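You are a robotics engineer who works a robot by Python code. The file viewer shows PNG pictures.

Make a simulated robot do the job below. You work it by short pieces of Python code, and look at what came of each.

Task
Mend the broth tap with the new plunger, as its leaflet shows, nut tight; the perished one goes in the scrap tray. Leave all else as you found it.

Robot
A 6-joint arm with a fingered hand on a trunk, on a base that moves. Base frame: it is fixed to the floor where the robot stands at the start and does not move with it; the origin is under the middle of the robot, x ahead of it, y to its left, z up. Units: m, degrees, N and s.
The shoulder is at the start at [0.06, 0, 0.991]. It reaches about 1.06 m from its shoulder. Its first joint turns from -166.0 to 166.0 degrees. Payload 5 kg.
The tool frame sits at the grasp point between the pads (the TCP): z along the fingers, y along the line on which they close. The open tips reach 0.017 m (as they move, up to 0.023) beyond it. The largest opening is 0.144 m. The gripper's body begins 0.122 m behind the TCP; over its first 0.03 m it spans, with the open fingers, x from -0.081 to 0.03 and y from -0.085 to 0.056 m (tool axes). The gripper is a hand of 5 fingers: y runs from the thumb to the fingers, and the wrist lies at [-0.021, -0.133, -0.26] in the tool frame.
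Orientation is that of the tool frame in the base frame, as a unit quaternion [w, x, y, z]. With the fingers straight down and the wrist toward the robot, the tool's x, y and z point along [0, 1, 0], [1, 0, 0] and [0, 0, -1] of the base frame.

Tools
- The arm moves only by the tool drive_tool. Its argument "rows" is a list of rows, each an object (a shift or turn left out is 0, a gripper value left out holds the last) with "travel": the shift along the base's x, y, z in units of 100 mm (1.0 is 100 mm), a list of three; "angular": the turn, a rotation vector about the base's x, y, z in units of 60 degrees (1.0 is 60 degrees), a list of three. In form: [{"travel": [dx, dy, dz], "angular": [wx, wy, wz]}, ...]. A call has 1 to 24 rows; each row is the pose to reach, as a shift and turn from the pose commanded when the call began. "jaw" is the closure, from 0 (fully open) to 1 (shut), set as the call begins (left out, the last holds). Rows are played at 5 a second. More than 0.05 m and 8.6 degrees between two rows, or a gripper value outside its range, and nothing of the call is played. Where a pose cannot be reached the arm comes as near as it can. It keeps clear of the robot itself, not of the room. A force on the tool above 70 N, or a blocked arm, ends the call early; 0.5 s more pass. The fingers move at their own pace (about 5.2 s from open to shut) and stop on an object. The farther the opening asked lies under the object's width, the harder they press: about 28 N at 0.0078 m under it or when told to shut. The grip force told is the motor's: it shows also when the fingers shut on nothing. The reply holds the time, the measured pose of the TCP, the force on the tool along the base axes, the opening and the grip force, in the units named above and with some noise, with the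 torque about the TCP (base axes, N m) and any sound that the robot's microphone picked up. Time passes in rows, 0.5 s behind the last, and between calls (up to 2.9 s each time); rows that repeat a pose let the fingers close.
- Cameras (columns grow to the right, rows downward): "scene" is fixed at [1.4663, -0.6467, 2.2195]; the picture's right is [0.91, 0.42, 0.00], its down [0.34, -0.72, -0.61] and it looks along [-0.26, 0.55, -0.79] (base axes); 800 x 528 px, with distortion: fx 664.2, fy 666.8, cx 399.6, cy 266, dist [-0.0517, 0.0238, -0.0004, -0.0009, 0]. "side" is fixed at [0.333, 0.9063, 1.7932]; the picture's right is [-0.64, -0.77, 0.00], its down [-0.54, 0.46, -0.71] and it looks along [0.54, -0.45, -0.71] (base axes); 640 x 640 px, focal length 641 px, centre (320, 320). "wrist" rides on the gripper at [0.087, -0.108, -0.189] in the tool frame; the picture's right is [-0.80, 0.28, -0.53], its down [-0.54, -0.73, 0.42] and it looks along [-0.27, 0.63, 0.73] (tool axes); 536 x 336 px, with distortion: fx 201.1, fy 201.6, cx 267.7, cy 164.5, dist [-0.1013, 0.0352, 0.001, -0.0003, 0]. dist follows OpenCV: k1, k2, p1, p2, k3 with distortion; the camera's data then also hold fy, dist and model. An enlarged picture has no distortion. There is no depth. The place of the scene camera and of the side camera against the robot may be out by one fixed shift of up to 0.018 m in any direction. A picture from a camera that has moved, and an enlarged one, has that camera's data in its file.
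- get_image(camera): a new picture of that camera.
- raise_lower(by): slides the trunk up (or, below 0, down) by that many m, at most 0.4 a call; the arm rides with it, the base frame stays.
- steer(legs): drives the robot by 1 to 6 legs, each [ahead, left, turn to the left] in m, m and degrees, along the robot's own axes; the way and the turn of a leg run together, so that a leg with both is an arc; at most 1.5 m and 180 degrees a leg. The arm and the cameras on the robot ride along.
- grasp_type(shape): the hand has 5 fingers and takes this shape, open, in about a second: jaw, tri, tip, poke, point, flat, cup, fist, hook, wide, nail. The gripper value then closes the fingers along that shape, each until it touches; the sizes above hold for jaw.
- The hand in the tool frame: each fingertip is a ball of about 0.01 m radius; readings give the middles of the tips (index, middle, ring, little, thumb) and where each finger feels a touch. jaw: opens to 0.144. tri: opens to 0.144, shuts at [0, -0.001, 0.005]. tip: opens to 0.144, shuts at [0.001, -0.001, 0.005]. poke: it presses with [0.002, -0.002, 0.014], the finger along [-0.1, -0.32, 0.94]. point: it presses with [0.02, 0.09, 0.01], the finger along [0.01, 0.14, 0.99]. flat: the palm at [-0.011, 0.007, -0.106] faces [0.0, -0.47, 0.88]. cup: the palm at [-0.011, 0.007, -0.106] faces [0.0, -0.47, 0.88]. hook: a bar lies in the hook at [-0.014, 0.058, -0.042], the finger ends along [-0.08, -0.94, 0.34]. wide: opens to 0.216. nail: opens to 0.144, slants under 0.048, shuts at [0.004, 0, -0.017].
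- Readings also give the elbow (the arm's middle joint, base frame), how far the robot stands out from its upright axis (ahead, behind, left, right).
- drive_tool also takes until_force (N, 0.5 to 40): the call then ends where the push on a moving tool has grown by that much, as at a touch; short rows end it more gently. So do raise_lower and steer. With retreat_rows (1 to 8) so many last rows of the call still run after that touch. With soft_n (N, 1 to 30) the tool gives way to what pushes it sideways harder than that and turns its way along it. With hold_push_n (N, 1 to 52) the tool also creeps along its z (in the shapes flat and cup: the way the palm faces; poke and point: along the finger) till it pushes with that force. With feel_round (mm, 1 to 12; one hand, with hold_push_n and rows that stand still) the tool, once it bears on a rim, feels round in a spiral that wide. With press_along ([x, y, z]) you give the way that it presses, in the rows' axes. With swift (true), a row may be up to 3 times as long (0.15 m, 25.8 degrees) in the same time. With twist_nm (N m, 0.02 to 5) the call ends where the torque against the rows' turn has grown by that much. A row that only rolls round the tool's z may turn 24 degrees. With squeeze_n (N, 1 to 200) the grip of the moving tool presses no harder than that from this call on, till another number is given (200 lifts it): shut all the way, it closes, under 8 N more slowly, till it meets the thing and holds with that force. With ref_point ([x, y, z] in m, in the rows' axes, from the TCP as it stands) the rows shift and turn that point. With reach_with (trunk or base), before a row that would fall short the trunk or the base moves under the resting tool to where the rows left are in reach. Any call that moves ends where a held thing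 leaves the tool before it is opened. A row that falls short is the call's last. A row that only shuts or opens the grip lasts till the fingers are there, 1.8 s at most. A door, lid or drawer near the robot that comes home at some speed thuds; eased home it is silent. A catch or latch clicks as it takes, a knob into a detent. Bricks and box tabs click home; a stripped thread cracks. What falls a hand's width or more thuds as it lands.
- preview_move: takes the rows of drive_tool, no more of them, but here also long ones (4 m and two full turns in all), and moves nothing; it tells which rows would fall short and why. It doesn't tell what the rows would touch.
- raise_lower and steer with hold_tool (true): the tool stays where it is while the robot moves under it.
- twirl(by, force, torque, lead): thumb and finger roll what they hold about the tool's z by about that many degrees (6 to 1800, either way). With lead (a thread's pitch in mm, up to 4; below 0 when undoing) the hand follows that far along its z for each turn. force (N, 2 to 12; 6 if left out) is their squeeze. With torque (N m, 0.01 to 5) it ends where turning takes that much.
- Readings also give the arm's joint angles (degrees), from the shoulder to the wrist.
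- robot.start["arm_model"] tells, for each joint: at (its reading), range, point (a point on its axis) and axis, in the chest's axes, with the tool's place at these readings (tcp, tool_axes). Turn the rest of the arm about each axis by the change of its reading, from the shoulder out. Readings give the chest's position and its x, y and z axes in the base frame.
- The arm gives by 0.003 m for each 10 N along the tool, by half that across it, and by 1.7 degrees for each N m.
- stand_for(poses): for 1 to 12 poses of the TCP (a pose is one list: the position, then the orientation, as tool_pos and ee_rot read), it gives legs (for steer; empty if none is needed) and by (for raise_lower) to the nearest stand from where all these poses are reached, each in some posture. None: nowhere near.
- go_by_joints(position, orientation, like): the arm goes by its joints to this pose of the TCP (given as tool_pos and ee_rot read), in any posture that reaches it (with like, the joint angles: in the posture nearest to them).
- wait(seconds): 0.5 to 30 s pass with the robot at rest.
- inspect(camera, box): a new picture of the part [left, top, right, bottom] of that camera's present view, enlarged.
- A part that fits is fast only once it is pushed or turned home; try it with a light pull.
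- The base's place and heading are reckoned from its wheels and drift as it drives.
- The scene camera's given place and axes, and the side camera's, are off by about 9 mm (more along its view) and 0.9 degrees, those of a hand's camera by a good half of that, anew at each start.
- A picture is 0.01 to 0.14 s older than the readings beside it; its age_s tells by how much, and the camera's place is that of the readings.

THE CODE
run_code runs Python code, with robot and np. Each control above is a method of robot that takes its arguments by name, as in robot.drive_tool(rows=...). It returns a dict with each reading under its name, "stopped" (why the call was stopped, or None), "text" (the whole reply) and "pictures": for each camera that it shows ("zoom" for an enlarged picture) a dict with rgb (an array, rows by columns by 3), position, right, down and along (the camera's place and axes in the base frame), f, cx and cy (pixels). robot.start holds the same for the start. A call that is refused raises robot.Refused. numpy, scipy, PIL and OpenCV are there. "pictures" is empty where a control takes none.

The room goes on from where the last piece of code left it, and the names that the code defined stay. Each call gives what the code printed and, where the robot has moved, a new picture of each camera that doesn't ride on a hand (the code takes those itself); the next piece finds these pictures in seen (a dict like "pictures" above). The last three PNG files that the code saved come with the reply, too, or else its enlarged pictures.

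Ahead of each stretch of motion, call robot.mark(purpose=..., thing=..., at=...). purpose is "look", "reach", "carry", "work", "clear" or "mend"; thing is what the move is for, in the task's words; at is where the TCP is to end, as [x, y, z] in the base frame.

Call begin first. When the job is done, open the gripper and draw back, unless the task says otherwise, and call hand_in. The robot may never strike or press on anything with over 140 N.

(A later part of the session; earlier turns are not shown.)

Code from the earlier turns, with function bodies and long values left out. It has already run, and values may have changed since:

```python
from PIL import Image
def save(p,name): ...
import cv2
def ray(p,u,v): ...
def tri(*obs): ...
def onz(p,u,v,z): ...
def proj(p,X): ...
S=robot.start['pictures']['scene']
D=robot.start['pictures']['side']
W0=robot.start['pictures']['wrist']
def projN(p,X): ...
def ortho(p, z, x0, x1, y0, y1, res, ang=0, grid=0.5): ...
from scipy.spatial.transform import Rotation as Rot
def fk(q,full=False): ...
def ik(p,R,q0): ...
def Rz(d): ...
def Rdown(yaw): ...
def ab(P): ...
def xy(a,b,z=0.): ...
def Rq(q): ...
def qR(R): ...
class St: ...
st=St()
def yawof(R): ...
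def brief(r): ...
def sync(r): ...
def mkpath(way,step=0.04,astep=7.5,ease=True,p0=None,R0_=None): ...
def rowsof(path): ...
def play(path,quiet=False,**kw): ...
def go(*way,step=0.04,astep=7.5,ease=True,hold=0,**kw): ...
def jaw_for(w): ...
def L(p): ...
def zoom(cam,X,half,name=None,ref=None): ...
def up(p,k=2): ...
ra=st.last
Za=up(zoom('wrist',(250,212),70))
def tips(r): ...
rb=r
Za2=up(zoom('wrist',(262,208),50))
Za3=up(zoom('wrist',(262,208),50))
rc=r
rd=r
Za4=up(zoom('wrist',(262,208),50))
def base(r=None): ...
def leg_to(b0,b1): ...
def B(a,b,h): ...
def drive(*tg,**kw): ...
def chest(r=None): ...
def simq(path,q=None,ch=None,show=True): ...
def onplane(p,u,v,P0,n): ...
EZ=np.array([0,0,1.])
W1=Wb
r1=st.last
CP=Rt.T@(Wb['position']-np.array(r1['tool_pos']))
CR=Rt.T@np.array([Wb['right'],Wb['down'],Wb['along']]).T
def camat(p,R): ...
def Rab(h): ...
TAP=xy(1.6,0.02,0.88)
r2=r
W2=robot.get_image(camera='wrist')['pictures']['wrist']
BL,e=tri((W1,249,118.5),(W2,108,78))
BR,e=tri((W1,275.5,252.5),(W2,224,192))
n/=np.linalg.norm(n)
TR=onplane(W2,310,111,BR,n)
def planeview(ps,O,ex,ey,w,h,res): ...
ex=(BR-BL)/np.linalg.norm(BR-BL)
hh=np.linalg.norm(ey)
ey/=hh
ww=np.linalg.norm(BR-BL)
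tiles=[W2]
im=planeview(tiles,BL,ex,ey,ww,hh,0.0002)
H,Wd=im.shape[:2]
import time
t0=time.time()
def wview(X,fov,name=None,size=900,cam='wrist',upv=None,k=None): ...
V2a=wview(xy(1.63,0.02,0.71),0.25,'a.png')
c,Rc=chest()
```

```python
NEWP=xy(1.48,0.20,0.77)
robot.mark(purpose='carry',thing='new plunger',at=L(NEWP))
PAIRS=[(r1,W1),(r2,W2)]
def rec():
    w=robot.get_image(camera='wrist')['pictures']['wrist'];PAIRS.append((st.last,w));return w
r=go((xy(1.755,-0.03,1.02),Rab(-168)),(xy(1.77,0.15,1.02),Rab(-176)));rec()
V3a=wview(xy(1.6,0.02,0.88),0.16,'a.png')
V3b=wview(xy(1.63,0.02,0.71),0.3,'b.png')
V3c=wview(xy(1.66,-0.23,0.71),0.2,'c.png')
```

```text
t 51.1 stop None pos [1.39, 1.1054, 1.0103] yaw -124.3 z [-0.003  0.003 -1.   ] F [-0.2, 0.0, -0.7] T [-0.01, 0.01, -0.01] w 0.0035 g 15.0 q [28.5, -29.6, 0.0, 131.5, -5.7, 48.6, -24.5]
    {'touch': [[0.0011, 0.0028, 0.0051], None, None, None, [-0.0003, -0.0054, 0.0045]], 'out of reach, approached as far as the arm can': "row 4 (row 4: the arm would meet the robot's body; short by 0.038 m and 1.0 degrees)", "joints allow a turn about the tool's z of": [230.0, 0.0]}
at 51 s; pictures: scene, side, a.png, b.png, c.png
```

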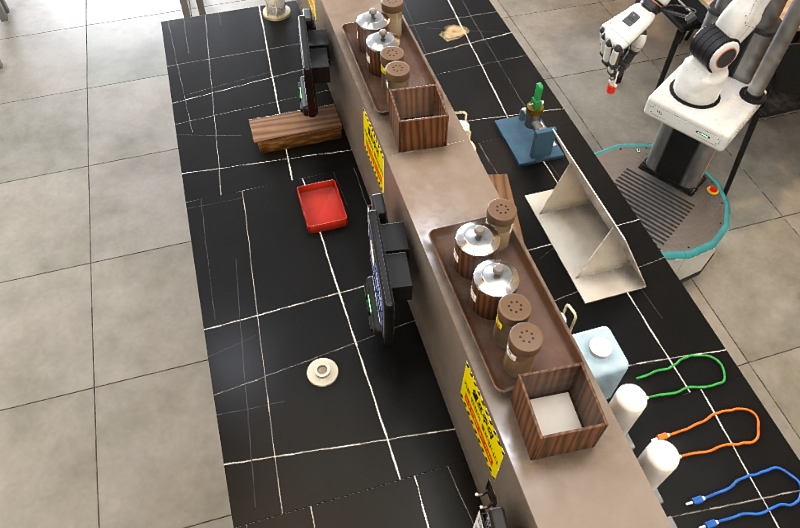

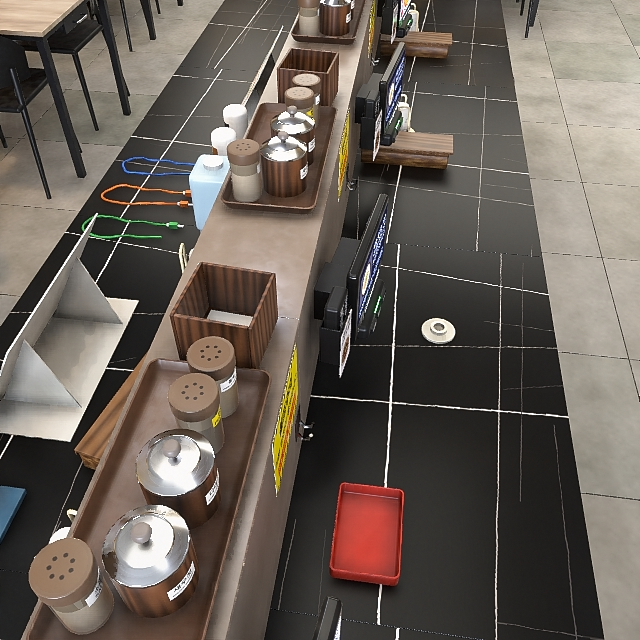

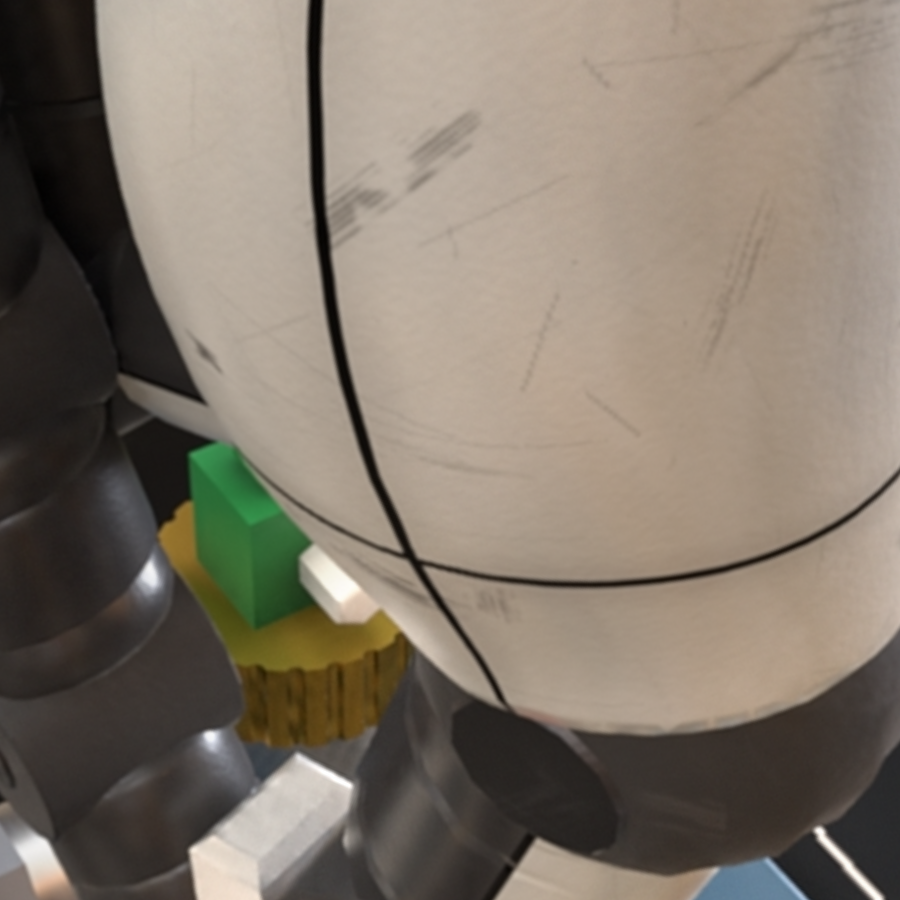

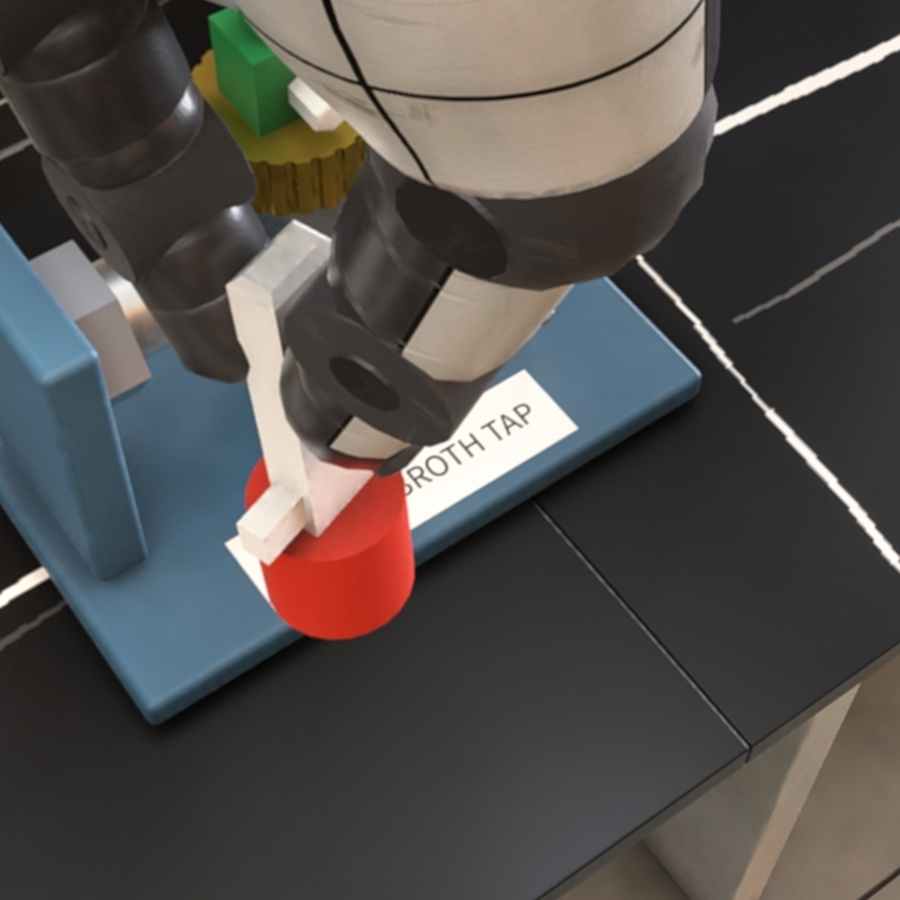

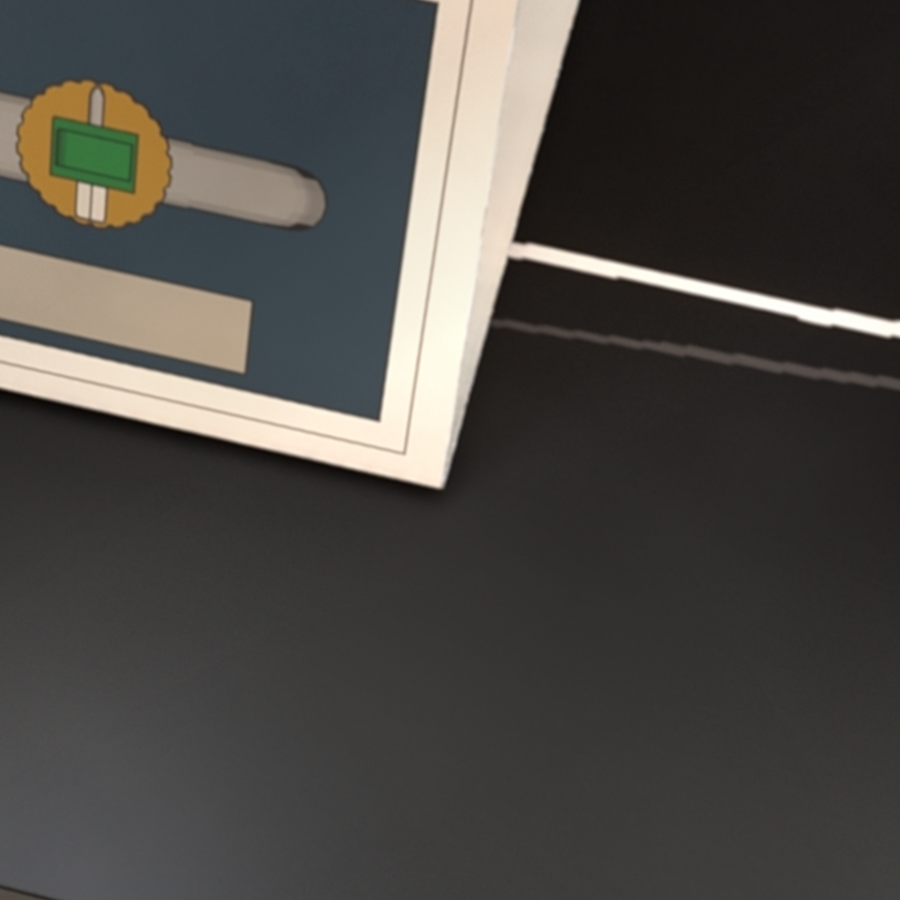

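```python
def check(path):
    idx=np.unique(np.linspace(0,len(path)-1,min(24,len(path))).astype(int))
    pv=robot.preview_move(rows=rowsof([path[i] for i in idx]));t=pv['text'].split('\n')[0]
    return ('every row is in reach' in t),t
def go(*way,step=0.04,astep=7.5,ease=True,hold=0,chk=True,**kw):
    path=mkpath(way,step,astep,ease);path+= [path[-1]]*hold
    if chk:
        ok,t=check(path)
        if not ok: raise RuntimeError(t)
    return play(path,**kw)
print(ab(st.p))
r=go((xy(1.71,-0.03,1.01),Rab(-168)),(xy(1.71,0.15,1.0),Rab(-178)));rec()
V4a=wview(xy(1.6,0.01,0.855),0.16,'a.png')
V4b=wview(xy(1.63,0.02,0.71),0.3,'b.png')
V4c=wview(xy(1.66,-0.23,0.71),0.2,'c.png')
```

```text
[ 1.7733 -0.0962  1.0103]
Traceback (most recent call last):
  File "code25", line 13, in <module>
    r=go((xy(1.71,-0.03,1.01),Rab(-168)),(xy(1.71,0.15,1.0),Rab(-178)));rec()
  File "code25", line 10, in go
    if not ok: raise RuntimeError(t)
               ^^^^^^^^^^^^^^^^^^^^^
RuntimeError: would fall short: row 1, 2, 3, 4, 5, 6, 7, 8 (row 1: the arm would meet the robot's body; short by 0.018 m and 0.0 degrees; another posture of the arm reaches the last pose; with reach_with the robot looks for a place from which the rows are in reach)
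at 51 s; pictures: scene, side
```

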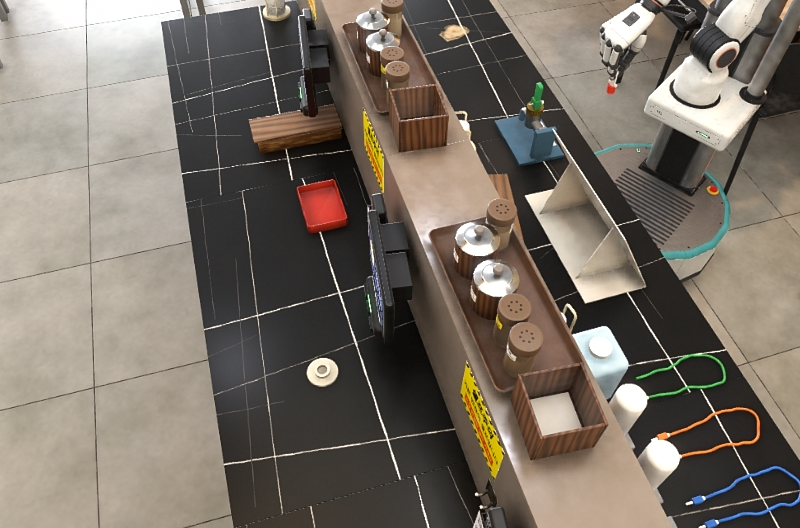

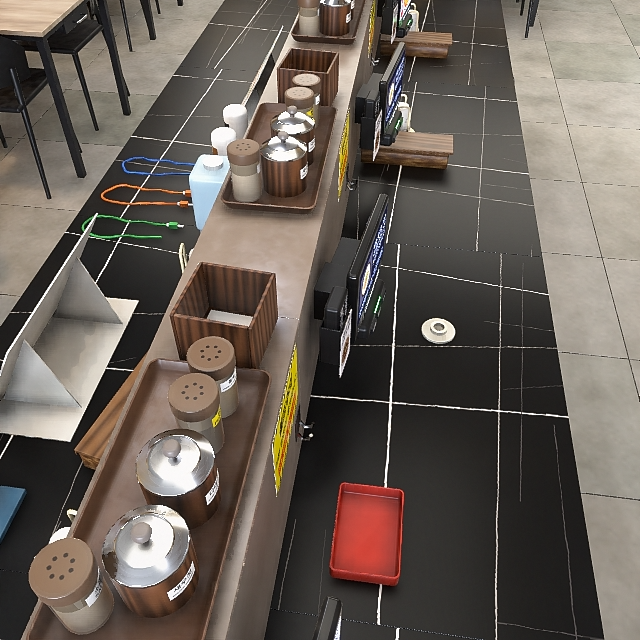

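```python
r=robot.steer(legs=[[0,0,-36]]);sync(r);brief(r);print(base(),ab(st.p));rec()
V4a=wview(xy(1.6,0.01,0.855),0.16,'a.png')
V4b=wview(xy(1.63,0.02,0.71),0.3,'b.png')
V4c=wview(xy(1.66,-0.23,0.71),0.2,'c.png')
```

```text
t 53.3 stop None pos [1.2169, 1.3245, 1.0108] yaw -160.0 z [-0.003  0.002 -1.   ] F [-0.1, -0.3, -1.2] T [0.01, 0.0, -0.02] w 0.0035 g 15.0 q [28.4, -29.8, 0.0, 131.7, -5.5, 48.3, -24.5]
    {'touch': [[0.0011, 0.0036, 0.0048], None, None, None, [-0.0001, -0.0053, 0.0039]]}
[   1.6473    1.4865 -139.8   ] [1.7894 0.1825 1.0108]
at 53 s; pictures: scene, side, a.png, b.png, c.png
```

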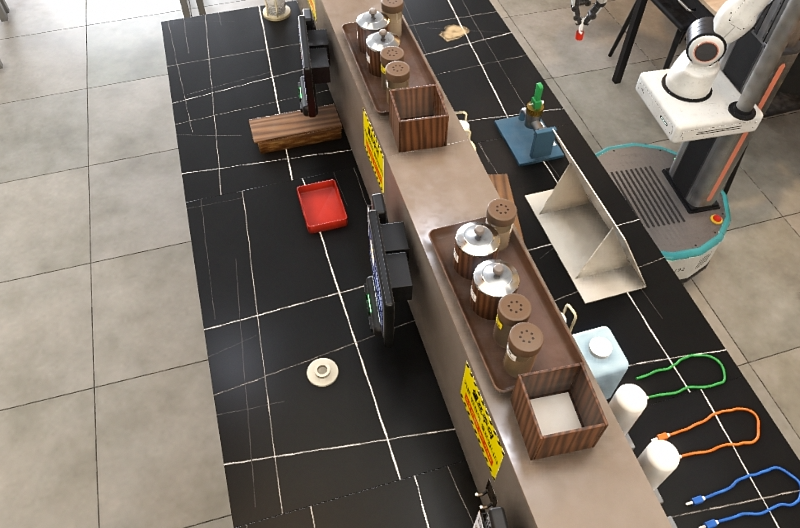

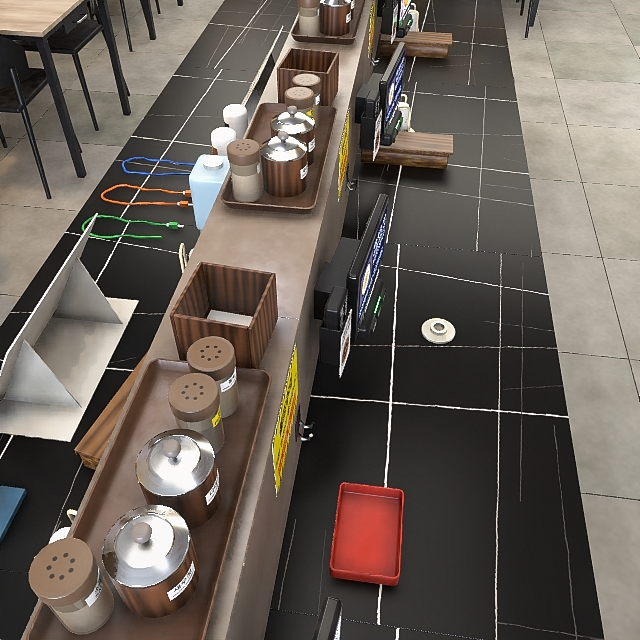

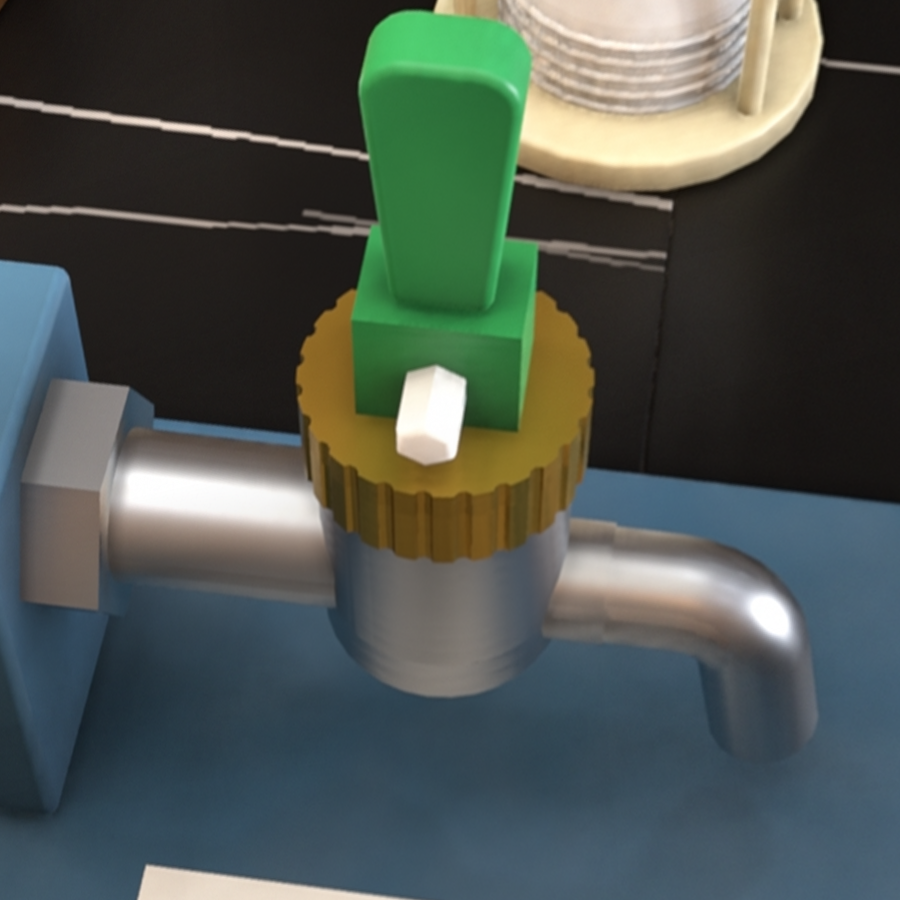

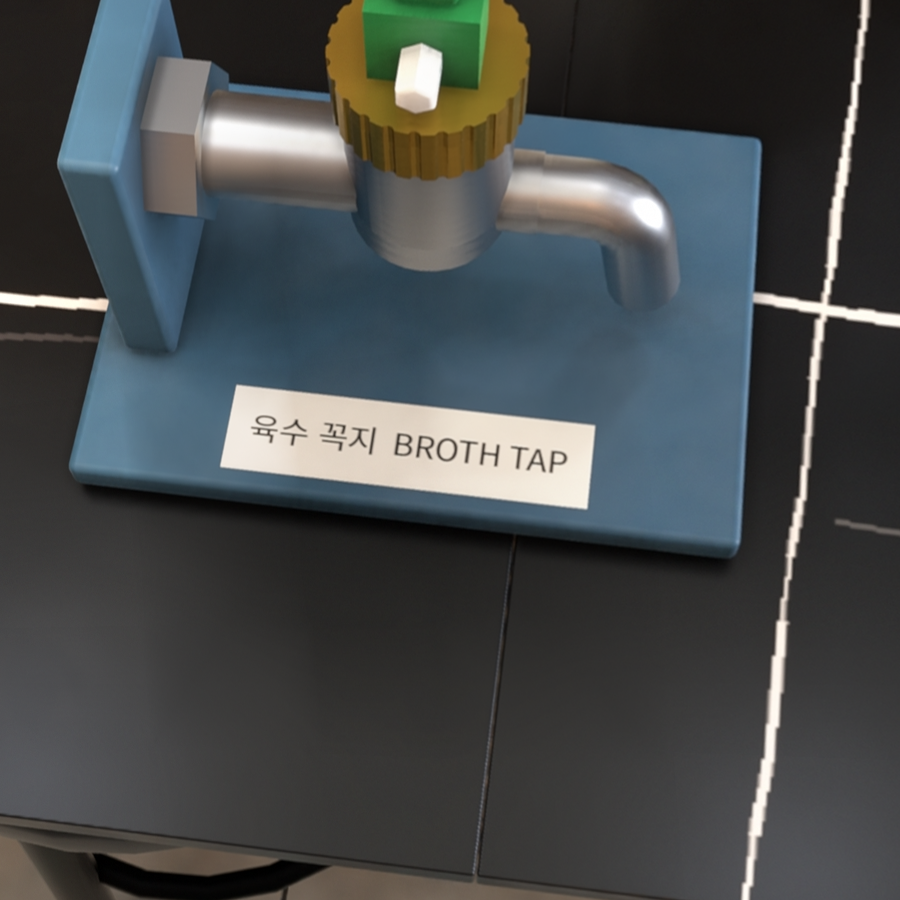

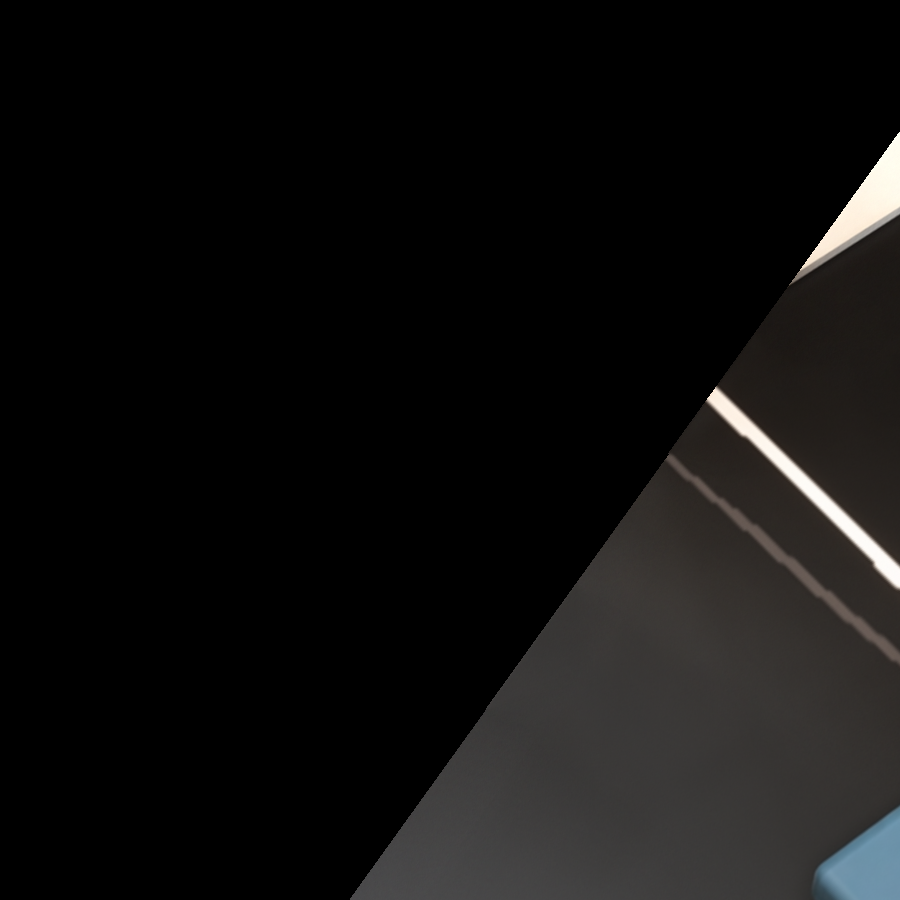

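```python
S4=wview(st.p+[0,0,-0.03],0.16,cam='scene');T4=(V4a['tp'],V4a['tR'])
r=robot.raise_lower(by=-0.12);sync(r);brief(r);rec()
V5a=wview(xy(1.6,0.01,0.855),0.16,'a.png')
V5b=wview(xy(1.63,0.02,0.71),0.3,'b.png')
S5=wview(st.p+[0,0,-0.03],0.2,'c.png',cam='scene')
```

```text
t 54.6 stop None pos [1.2179, 1.3248, 0.9485] yaw -160.0 z [-0.003  0.002 -1.   ] F [-0.4, -0.6, 0.6] T [0.03, -0.05, 0.01] w 0.0035 g 15.1 q [28.4, -29.8, 0.0, 131.6, -5.6, 48.4, -24.5]
    {'touch': [[0.0005, 0.0035, 0.005], None, None, None, [0.0002, -0.0047, 0.0035]], 'out of reach, approached as far as the arm can': "row 1 (row 1: the arm would meet the robot's body; short by 0.058 m and 0.0 degrees)"}
at 55 s; pictures: scene, side, a.png, b.png, c.png
```

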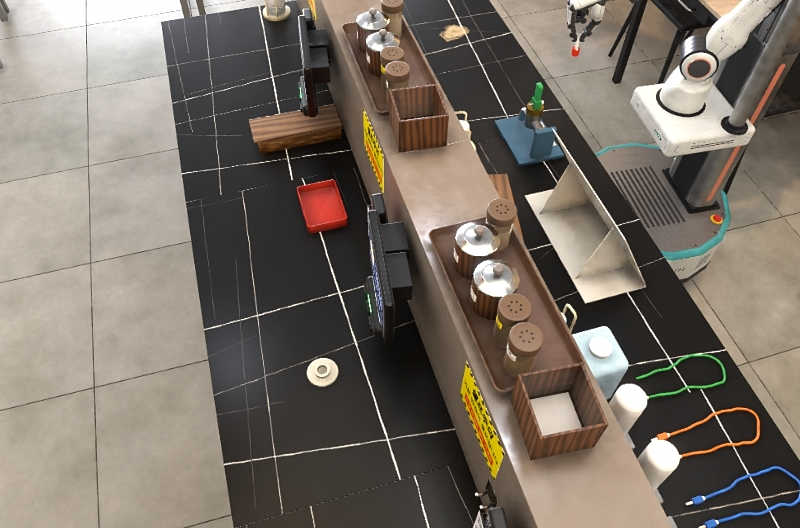

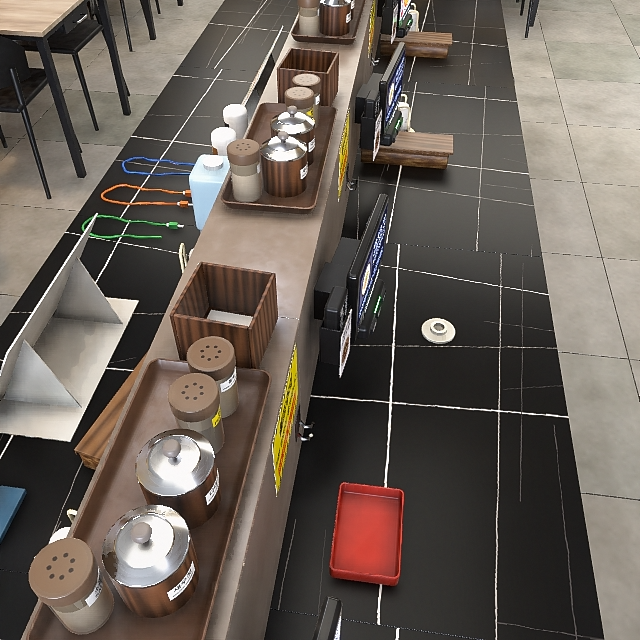

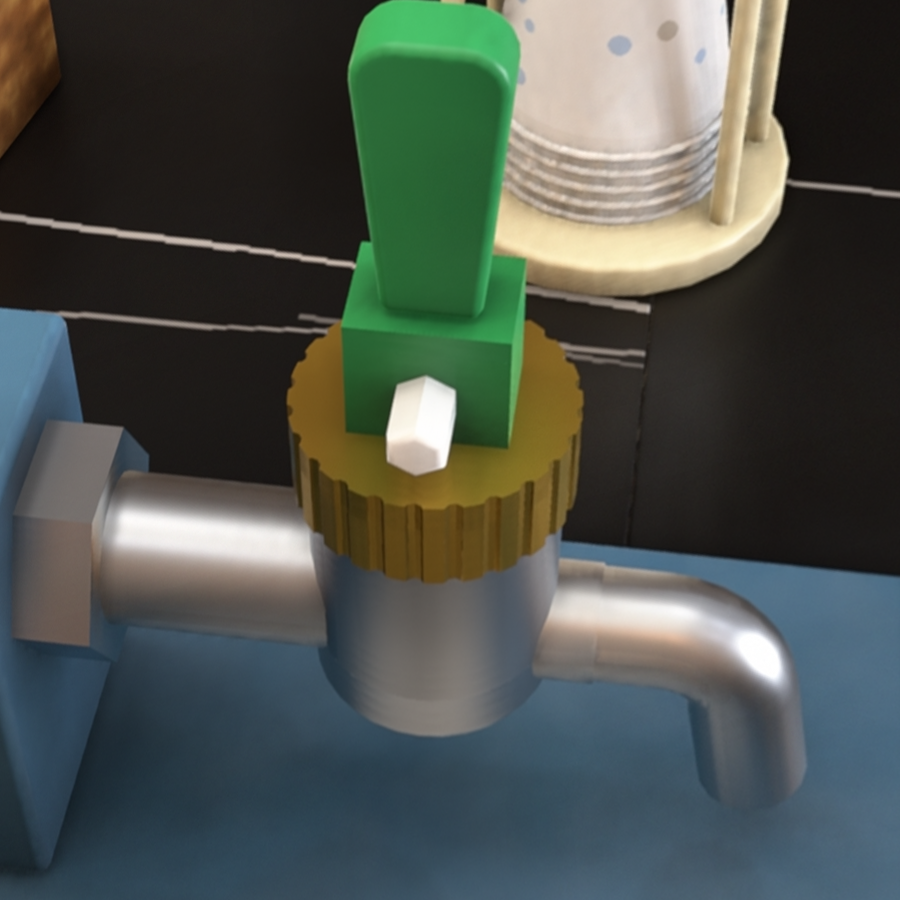

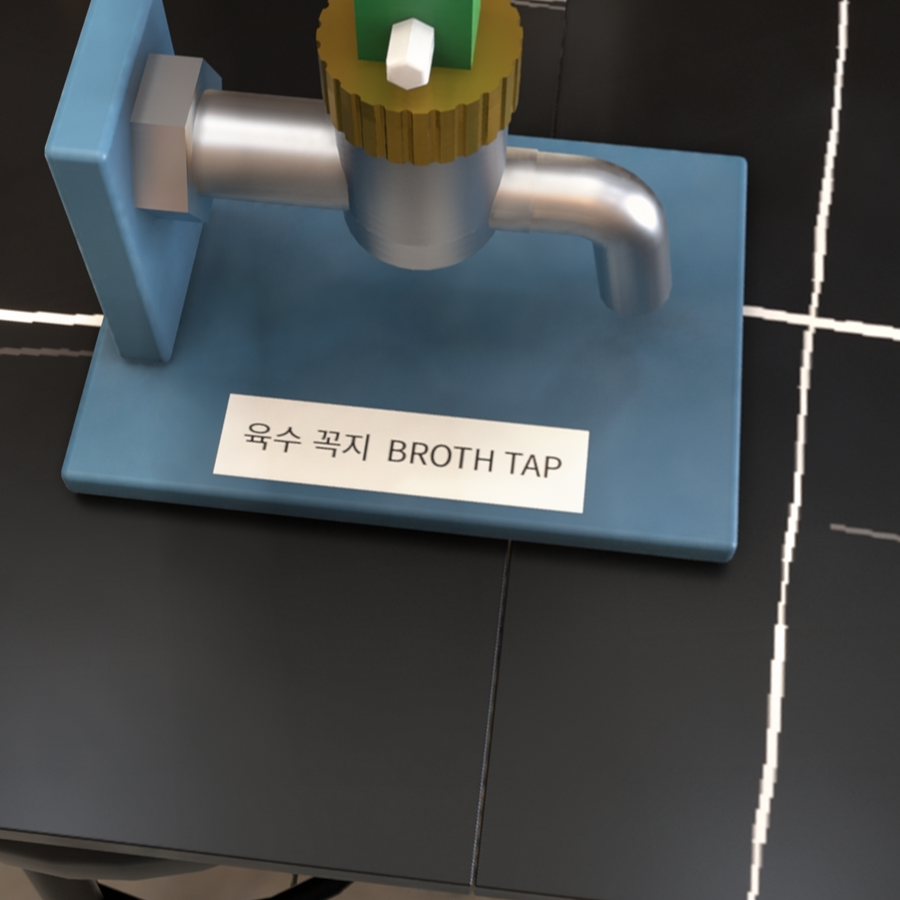

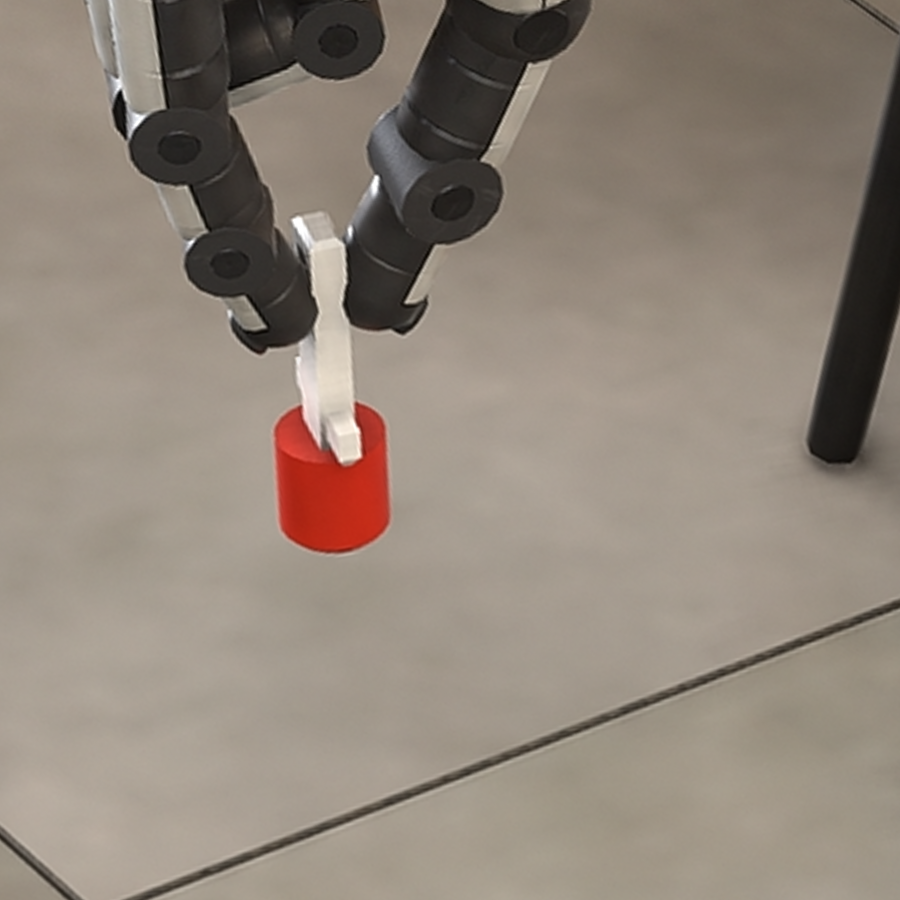

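```python
print(st.last['trunk travel left (down, up)'])
r=go((xy(1.74,0.195,0.94),Rab(-198)),(xy(1.61,0.20,0.90),Rab(-165)));rec()
V6a=wview(xy(1.6,0.01,0.855),0.16,'a.png')
V6b=wview(xy(1.63,0.02,0.71),0.3,'b.png')
S6=wview(st.p+[-0.02,-0.01,-0.03],0.16,'c.png',cam='scene');T6=(V6a['tp'],V6a['tR'])
```

```text
[-0.337, 0.253]
t 56.7 stop None pos [1.0704, 1.2179, 0.9004] yaw -123.5 z [ 0.005  0.003 -1.   ] F [-0.5, -0.5, 0.1] T [-0.02, 0.04, 0.01] w 0.0032 g 15.0 q [27.9, 7.9, 0.0, 103.3, 20.9, 54.1, -78.1]
    {'touch': [[0.0004, 0.0038, 0.0051], None, None, None, [0.0005, -0.0045, 0.0039]], "joints allow a turn about the tool's z of": [30.0, -80.0]}
at 57 s; pictures: scene, side, a.png, b.png, c.png
```

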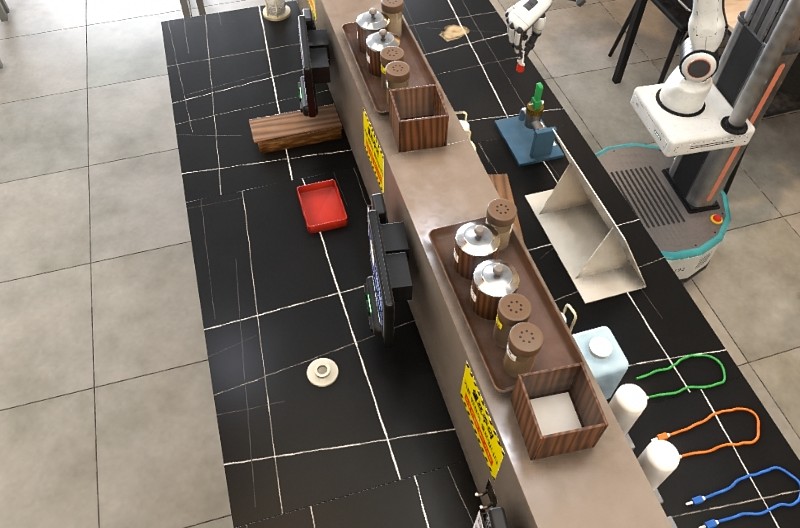

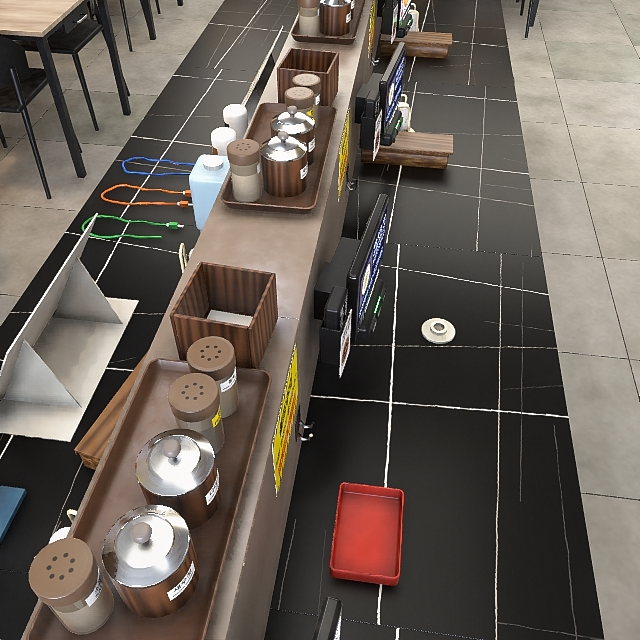

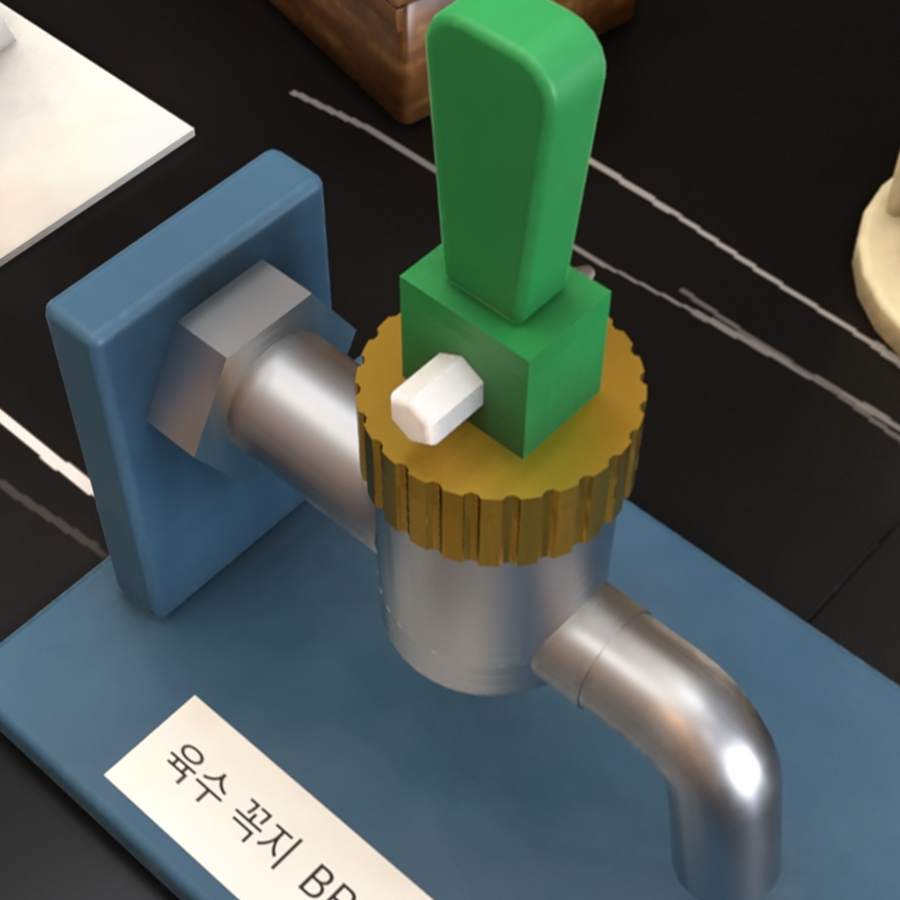

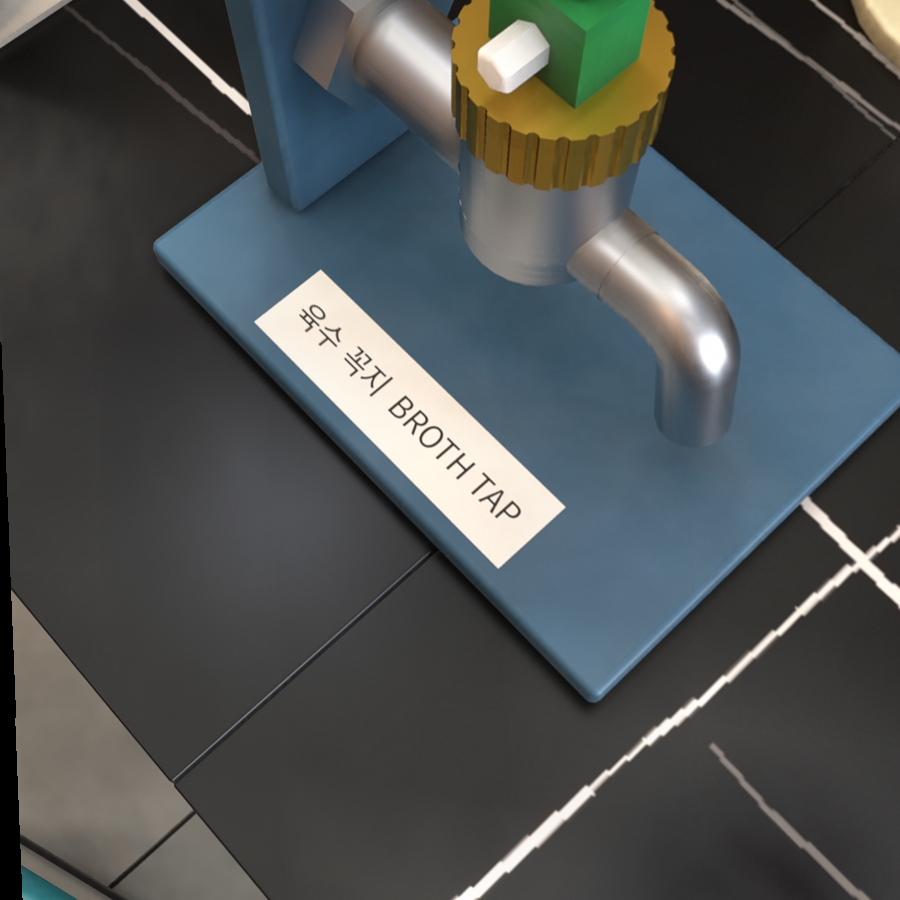

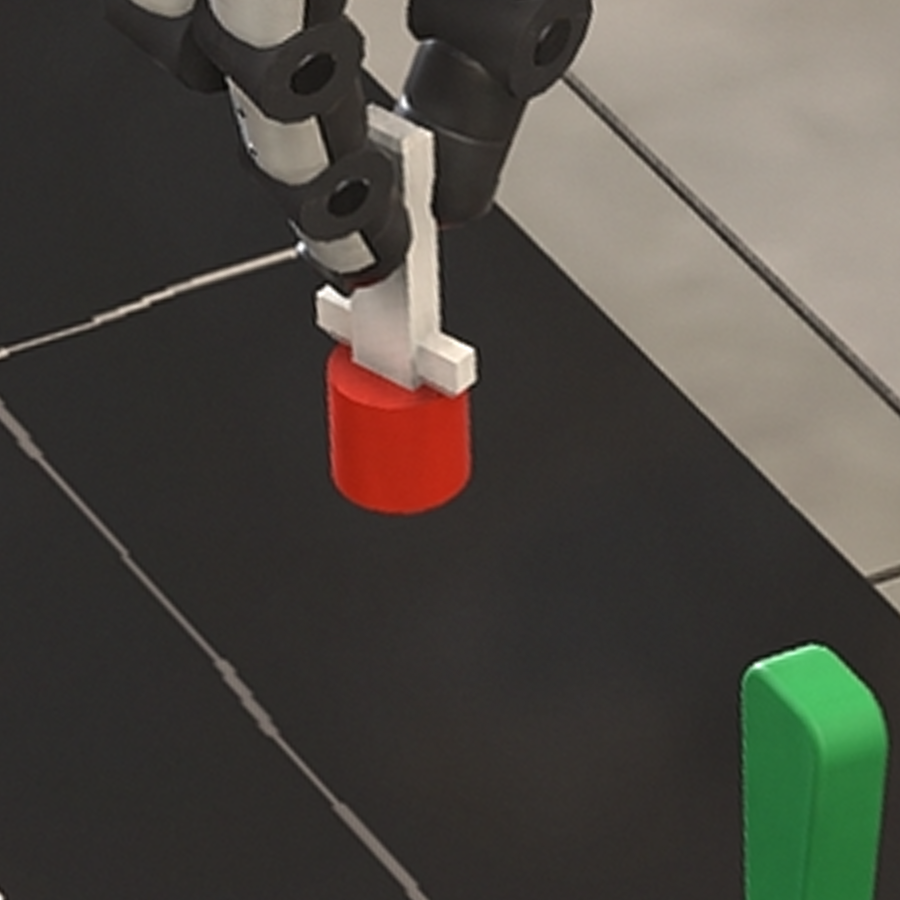

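```python
allp=PAIRS+[(robot.start,W0),(ra,Za),(rb,Za2),(rc,Za3),(rd,Za4)]
for r_,w in allp:
    Rt=Rq(r_['ee_rot']);cp=Rt.T@(w['position']-np.array(r_['tool_pos']));cr=Rt.T@np.array([w['right'],w['down'],w['along']]).T
    print(cp,np.degrees(Rot.from_matrix(cr@CR.T).as_rotvec()))
ST=wview(xy(1.6,0.01,0.855)+[-0.03,-0.0,0],0.14,'a.png',cam='scene')
H6=wview(st.p+[0,0,-0.025],0.09,'b.png')
```

```text
[ 0.0884 -0.1083 -0.188 ] [0. 0. 0.]
[ 0.0879 -0.1084 -0.1879] [0.0366 0.0145 0.0838]
[ 0.0893 -0.1089 -0.1866] [0.2003 0.1092 0.0614]
[ 0.0878 -0.1095 -0.1873] [ 0.014  -0.0444 -0.0053]
[ 0.0891 -0.1098 -0.1874] [ 0.1644 -0.0673 -0.0197]
[ 0.0869 -0.1092 -0.1863] [-0.0145 -0.0355  0.007 ]
[ 0.0868 -0.1063 -0.1877] [ 0.0768 -0.0332 -0.0693]
[ 0.0877 -0.1069 -0.1882] [0.0098 0.0592 0.0291]
[ 0.0888 -0.1053 -0.1875] [ 0.0587 -0.0094  0.0802]
[ 0.0884 -0.1051 -0.1879] [0.1469 0.0497 0.0714]
[ 0.0887 -0.1067 -0.1887] [0.1135 0.0488 0.0127]
at 57 s; pictures: a.png, b.png
```

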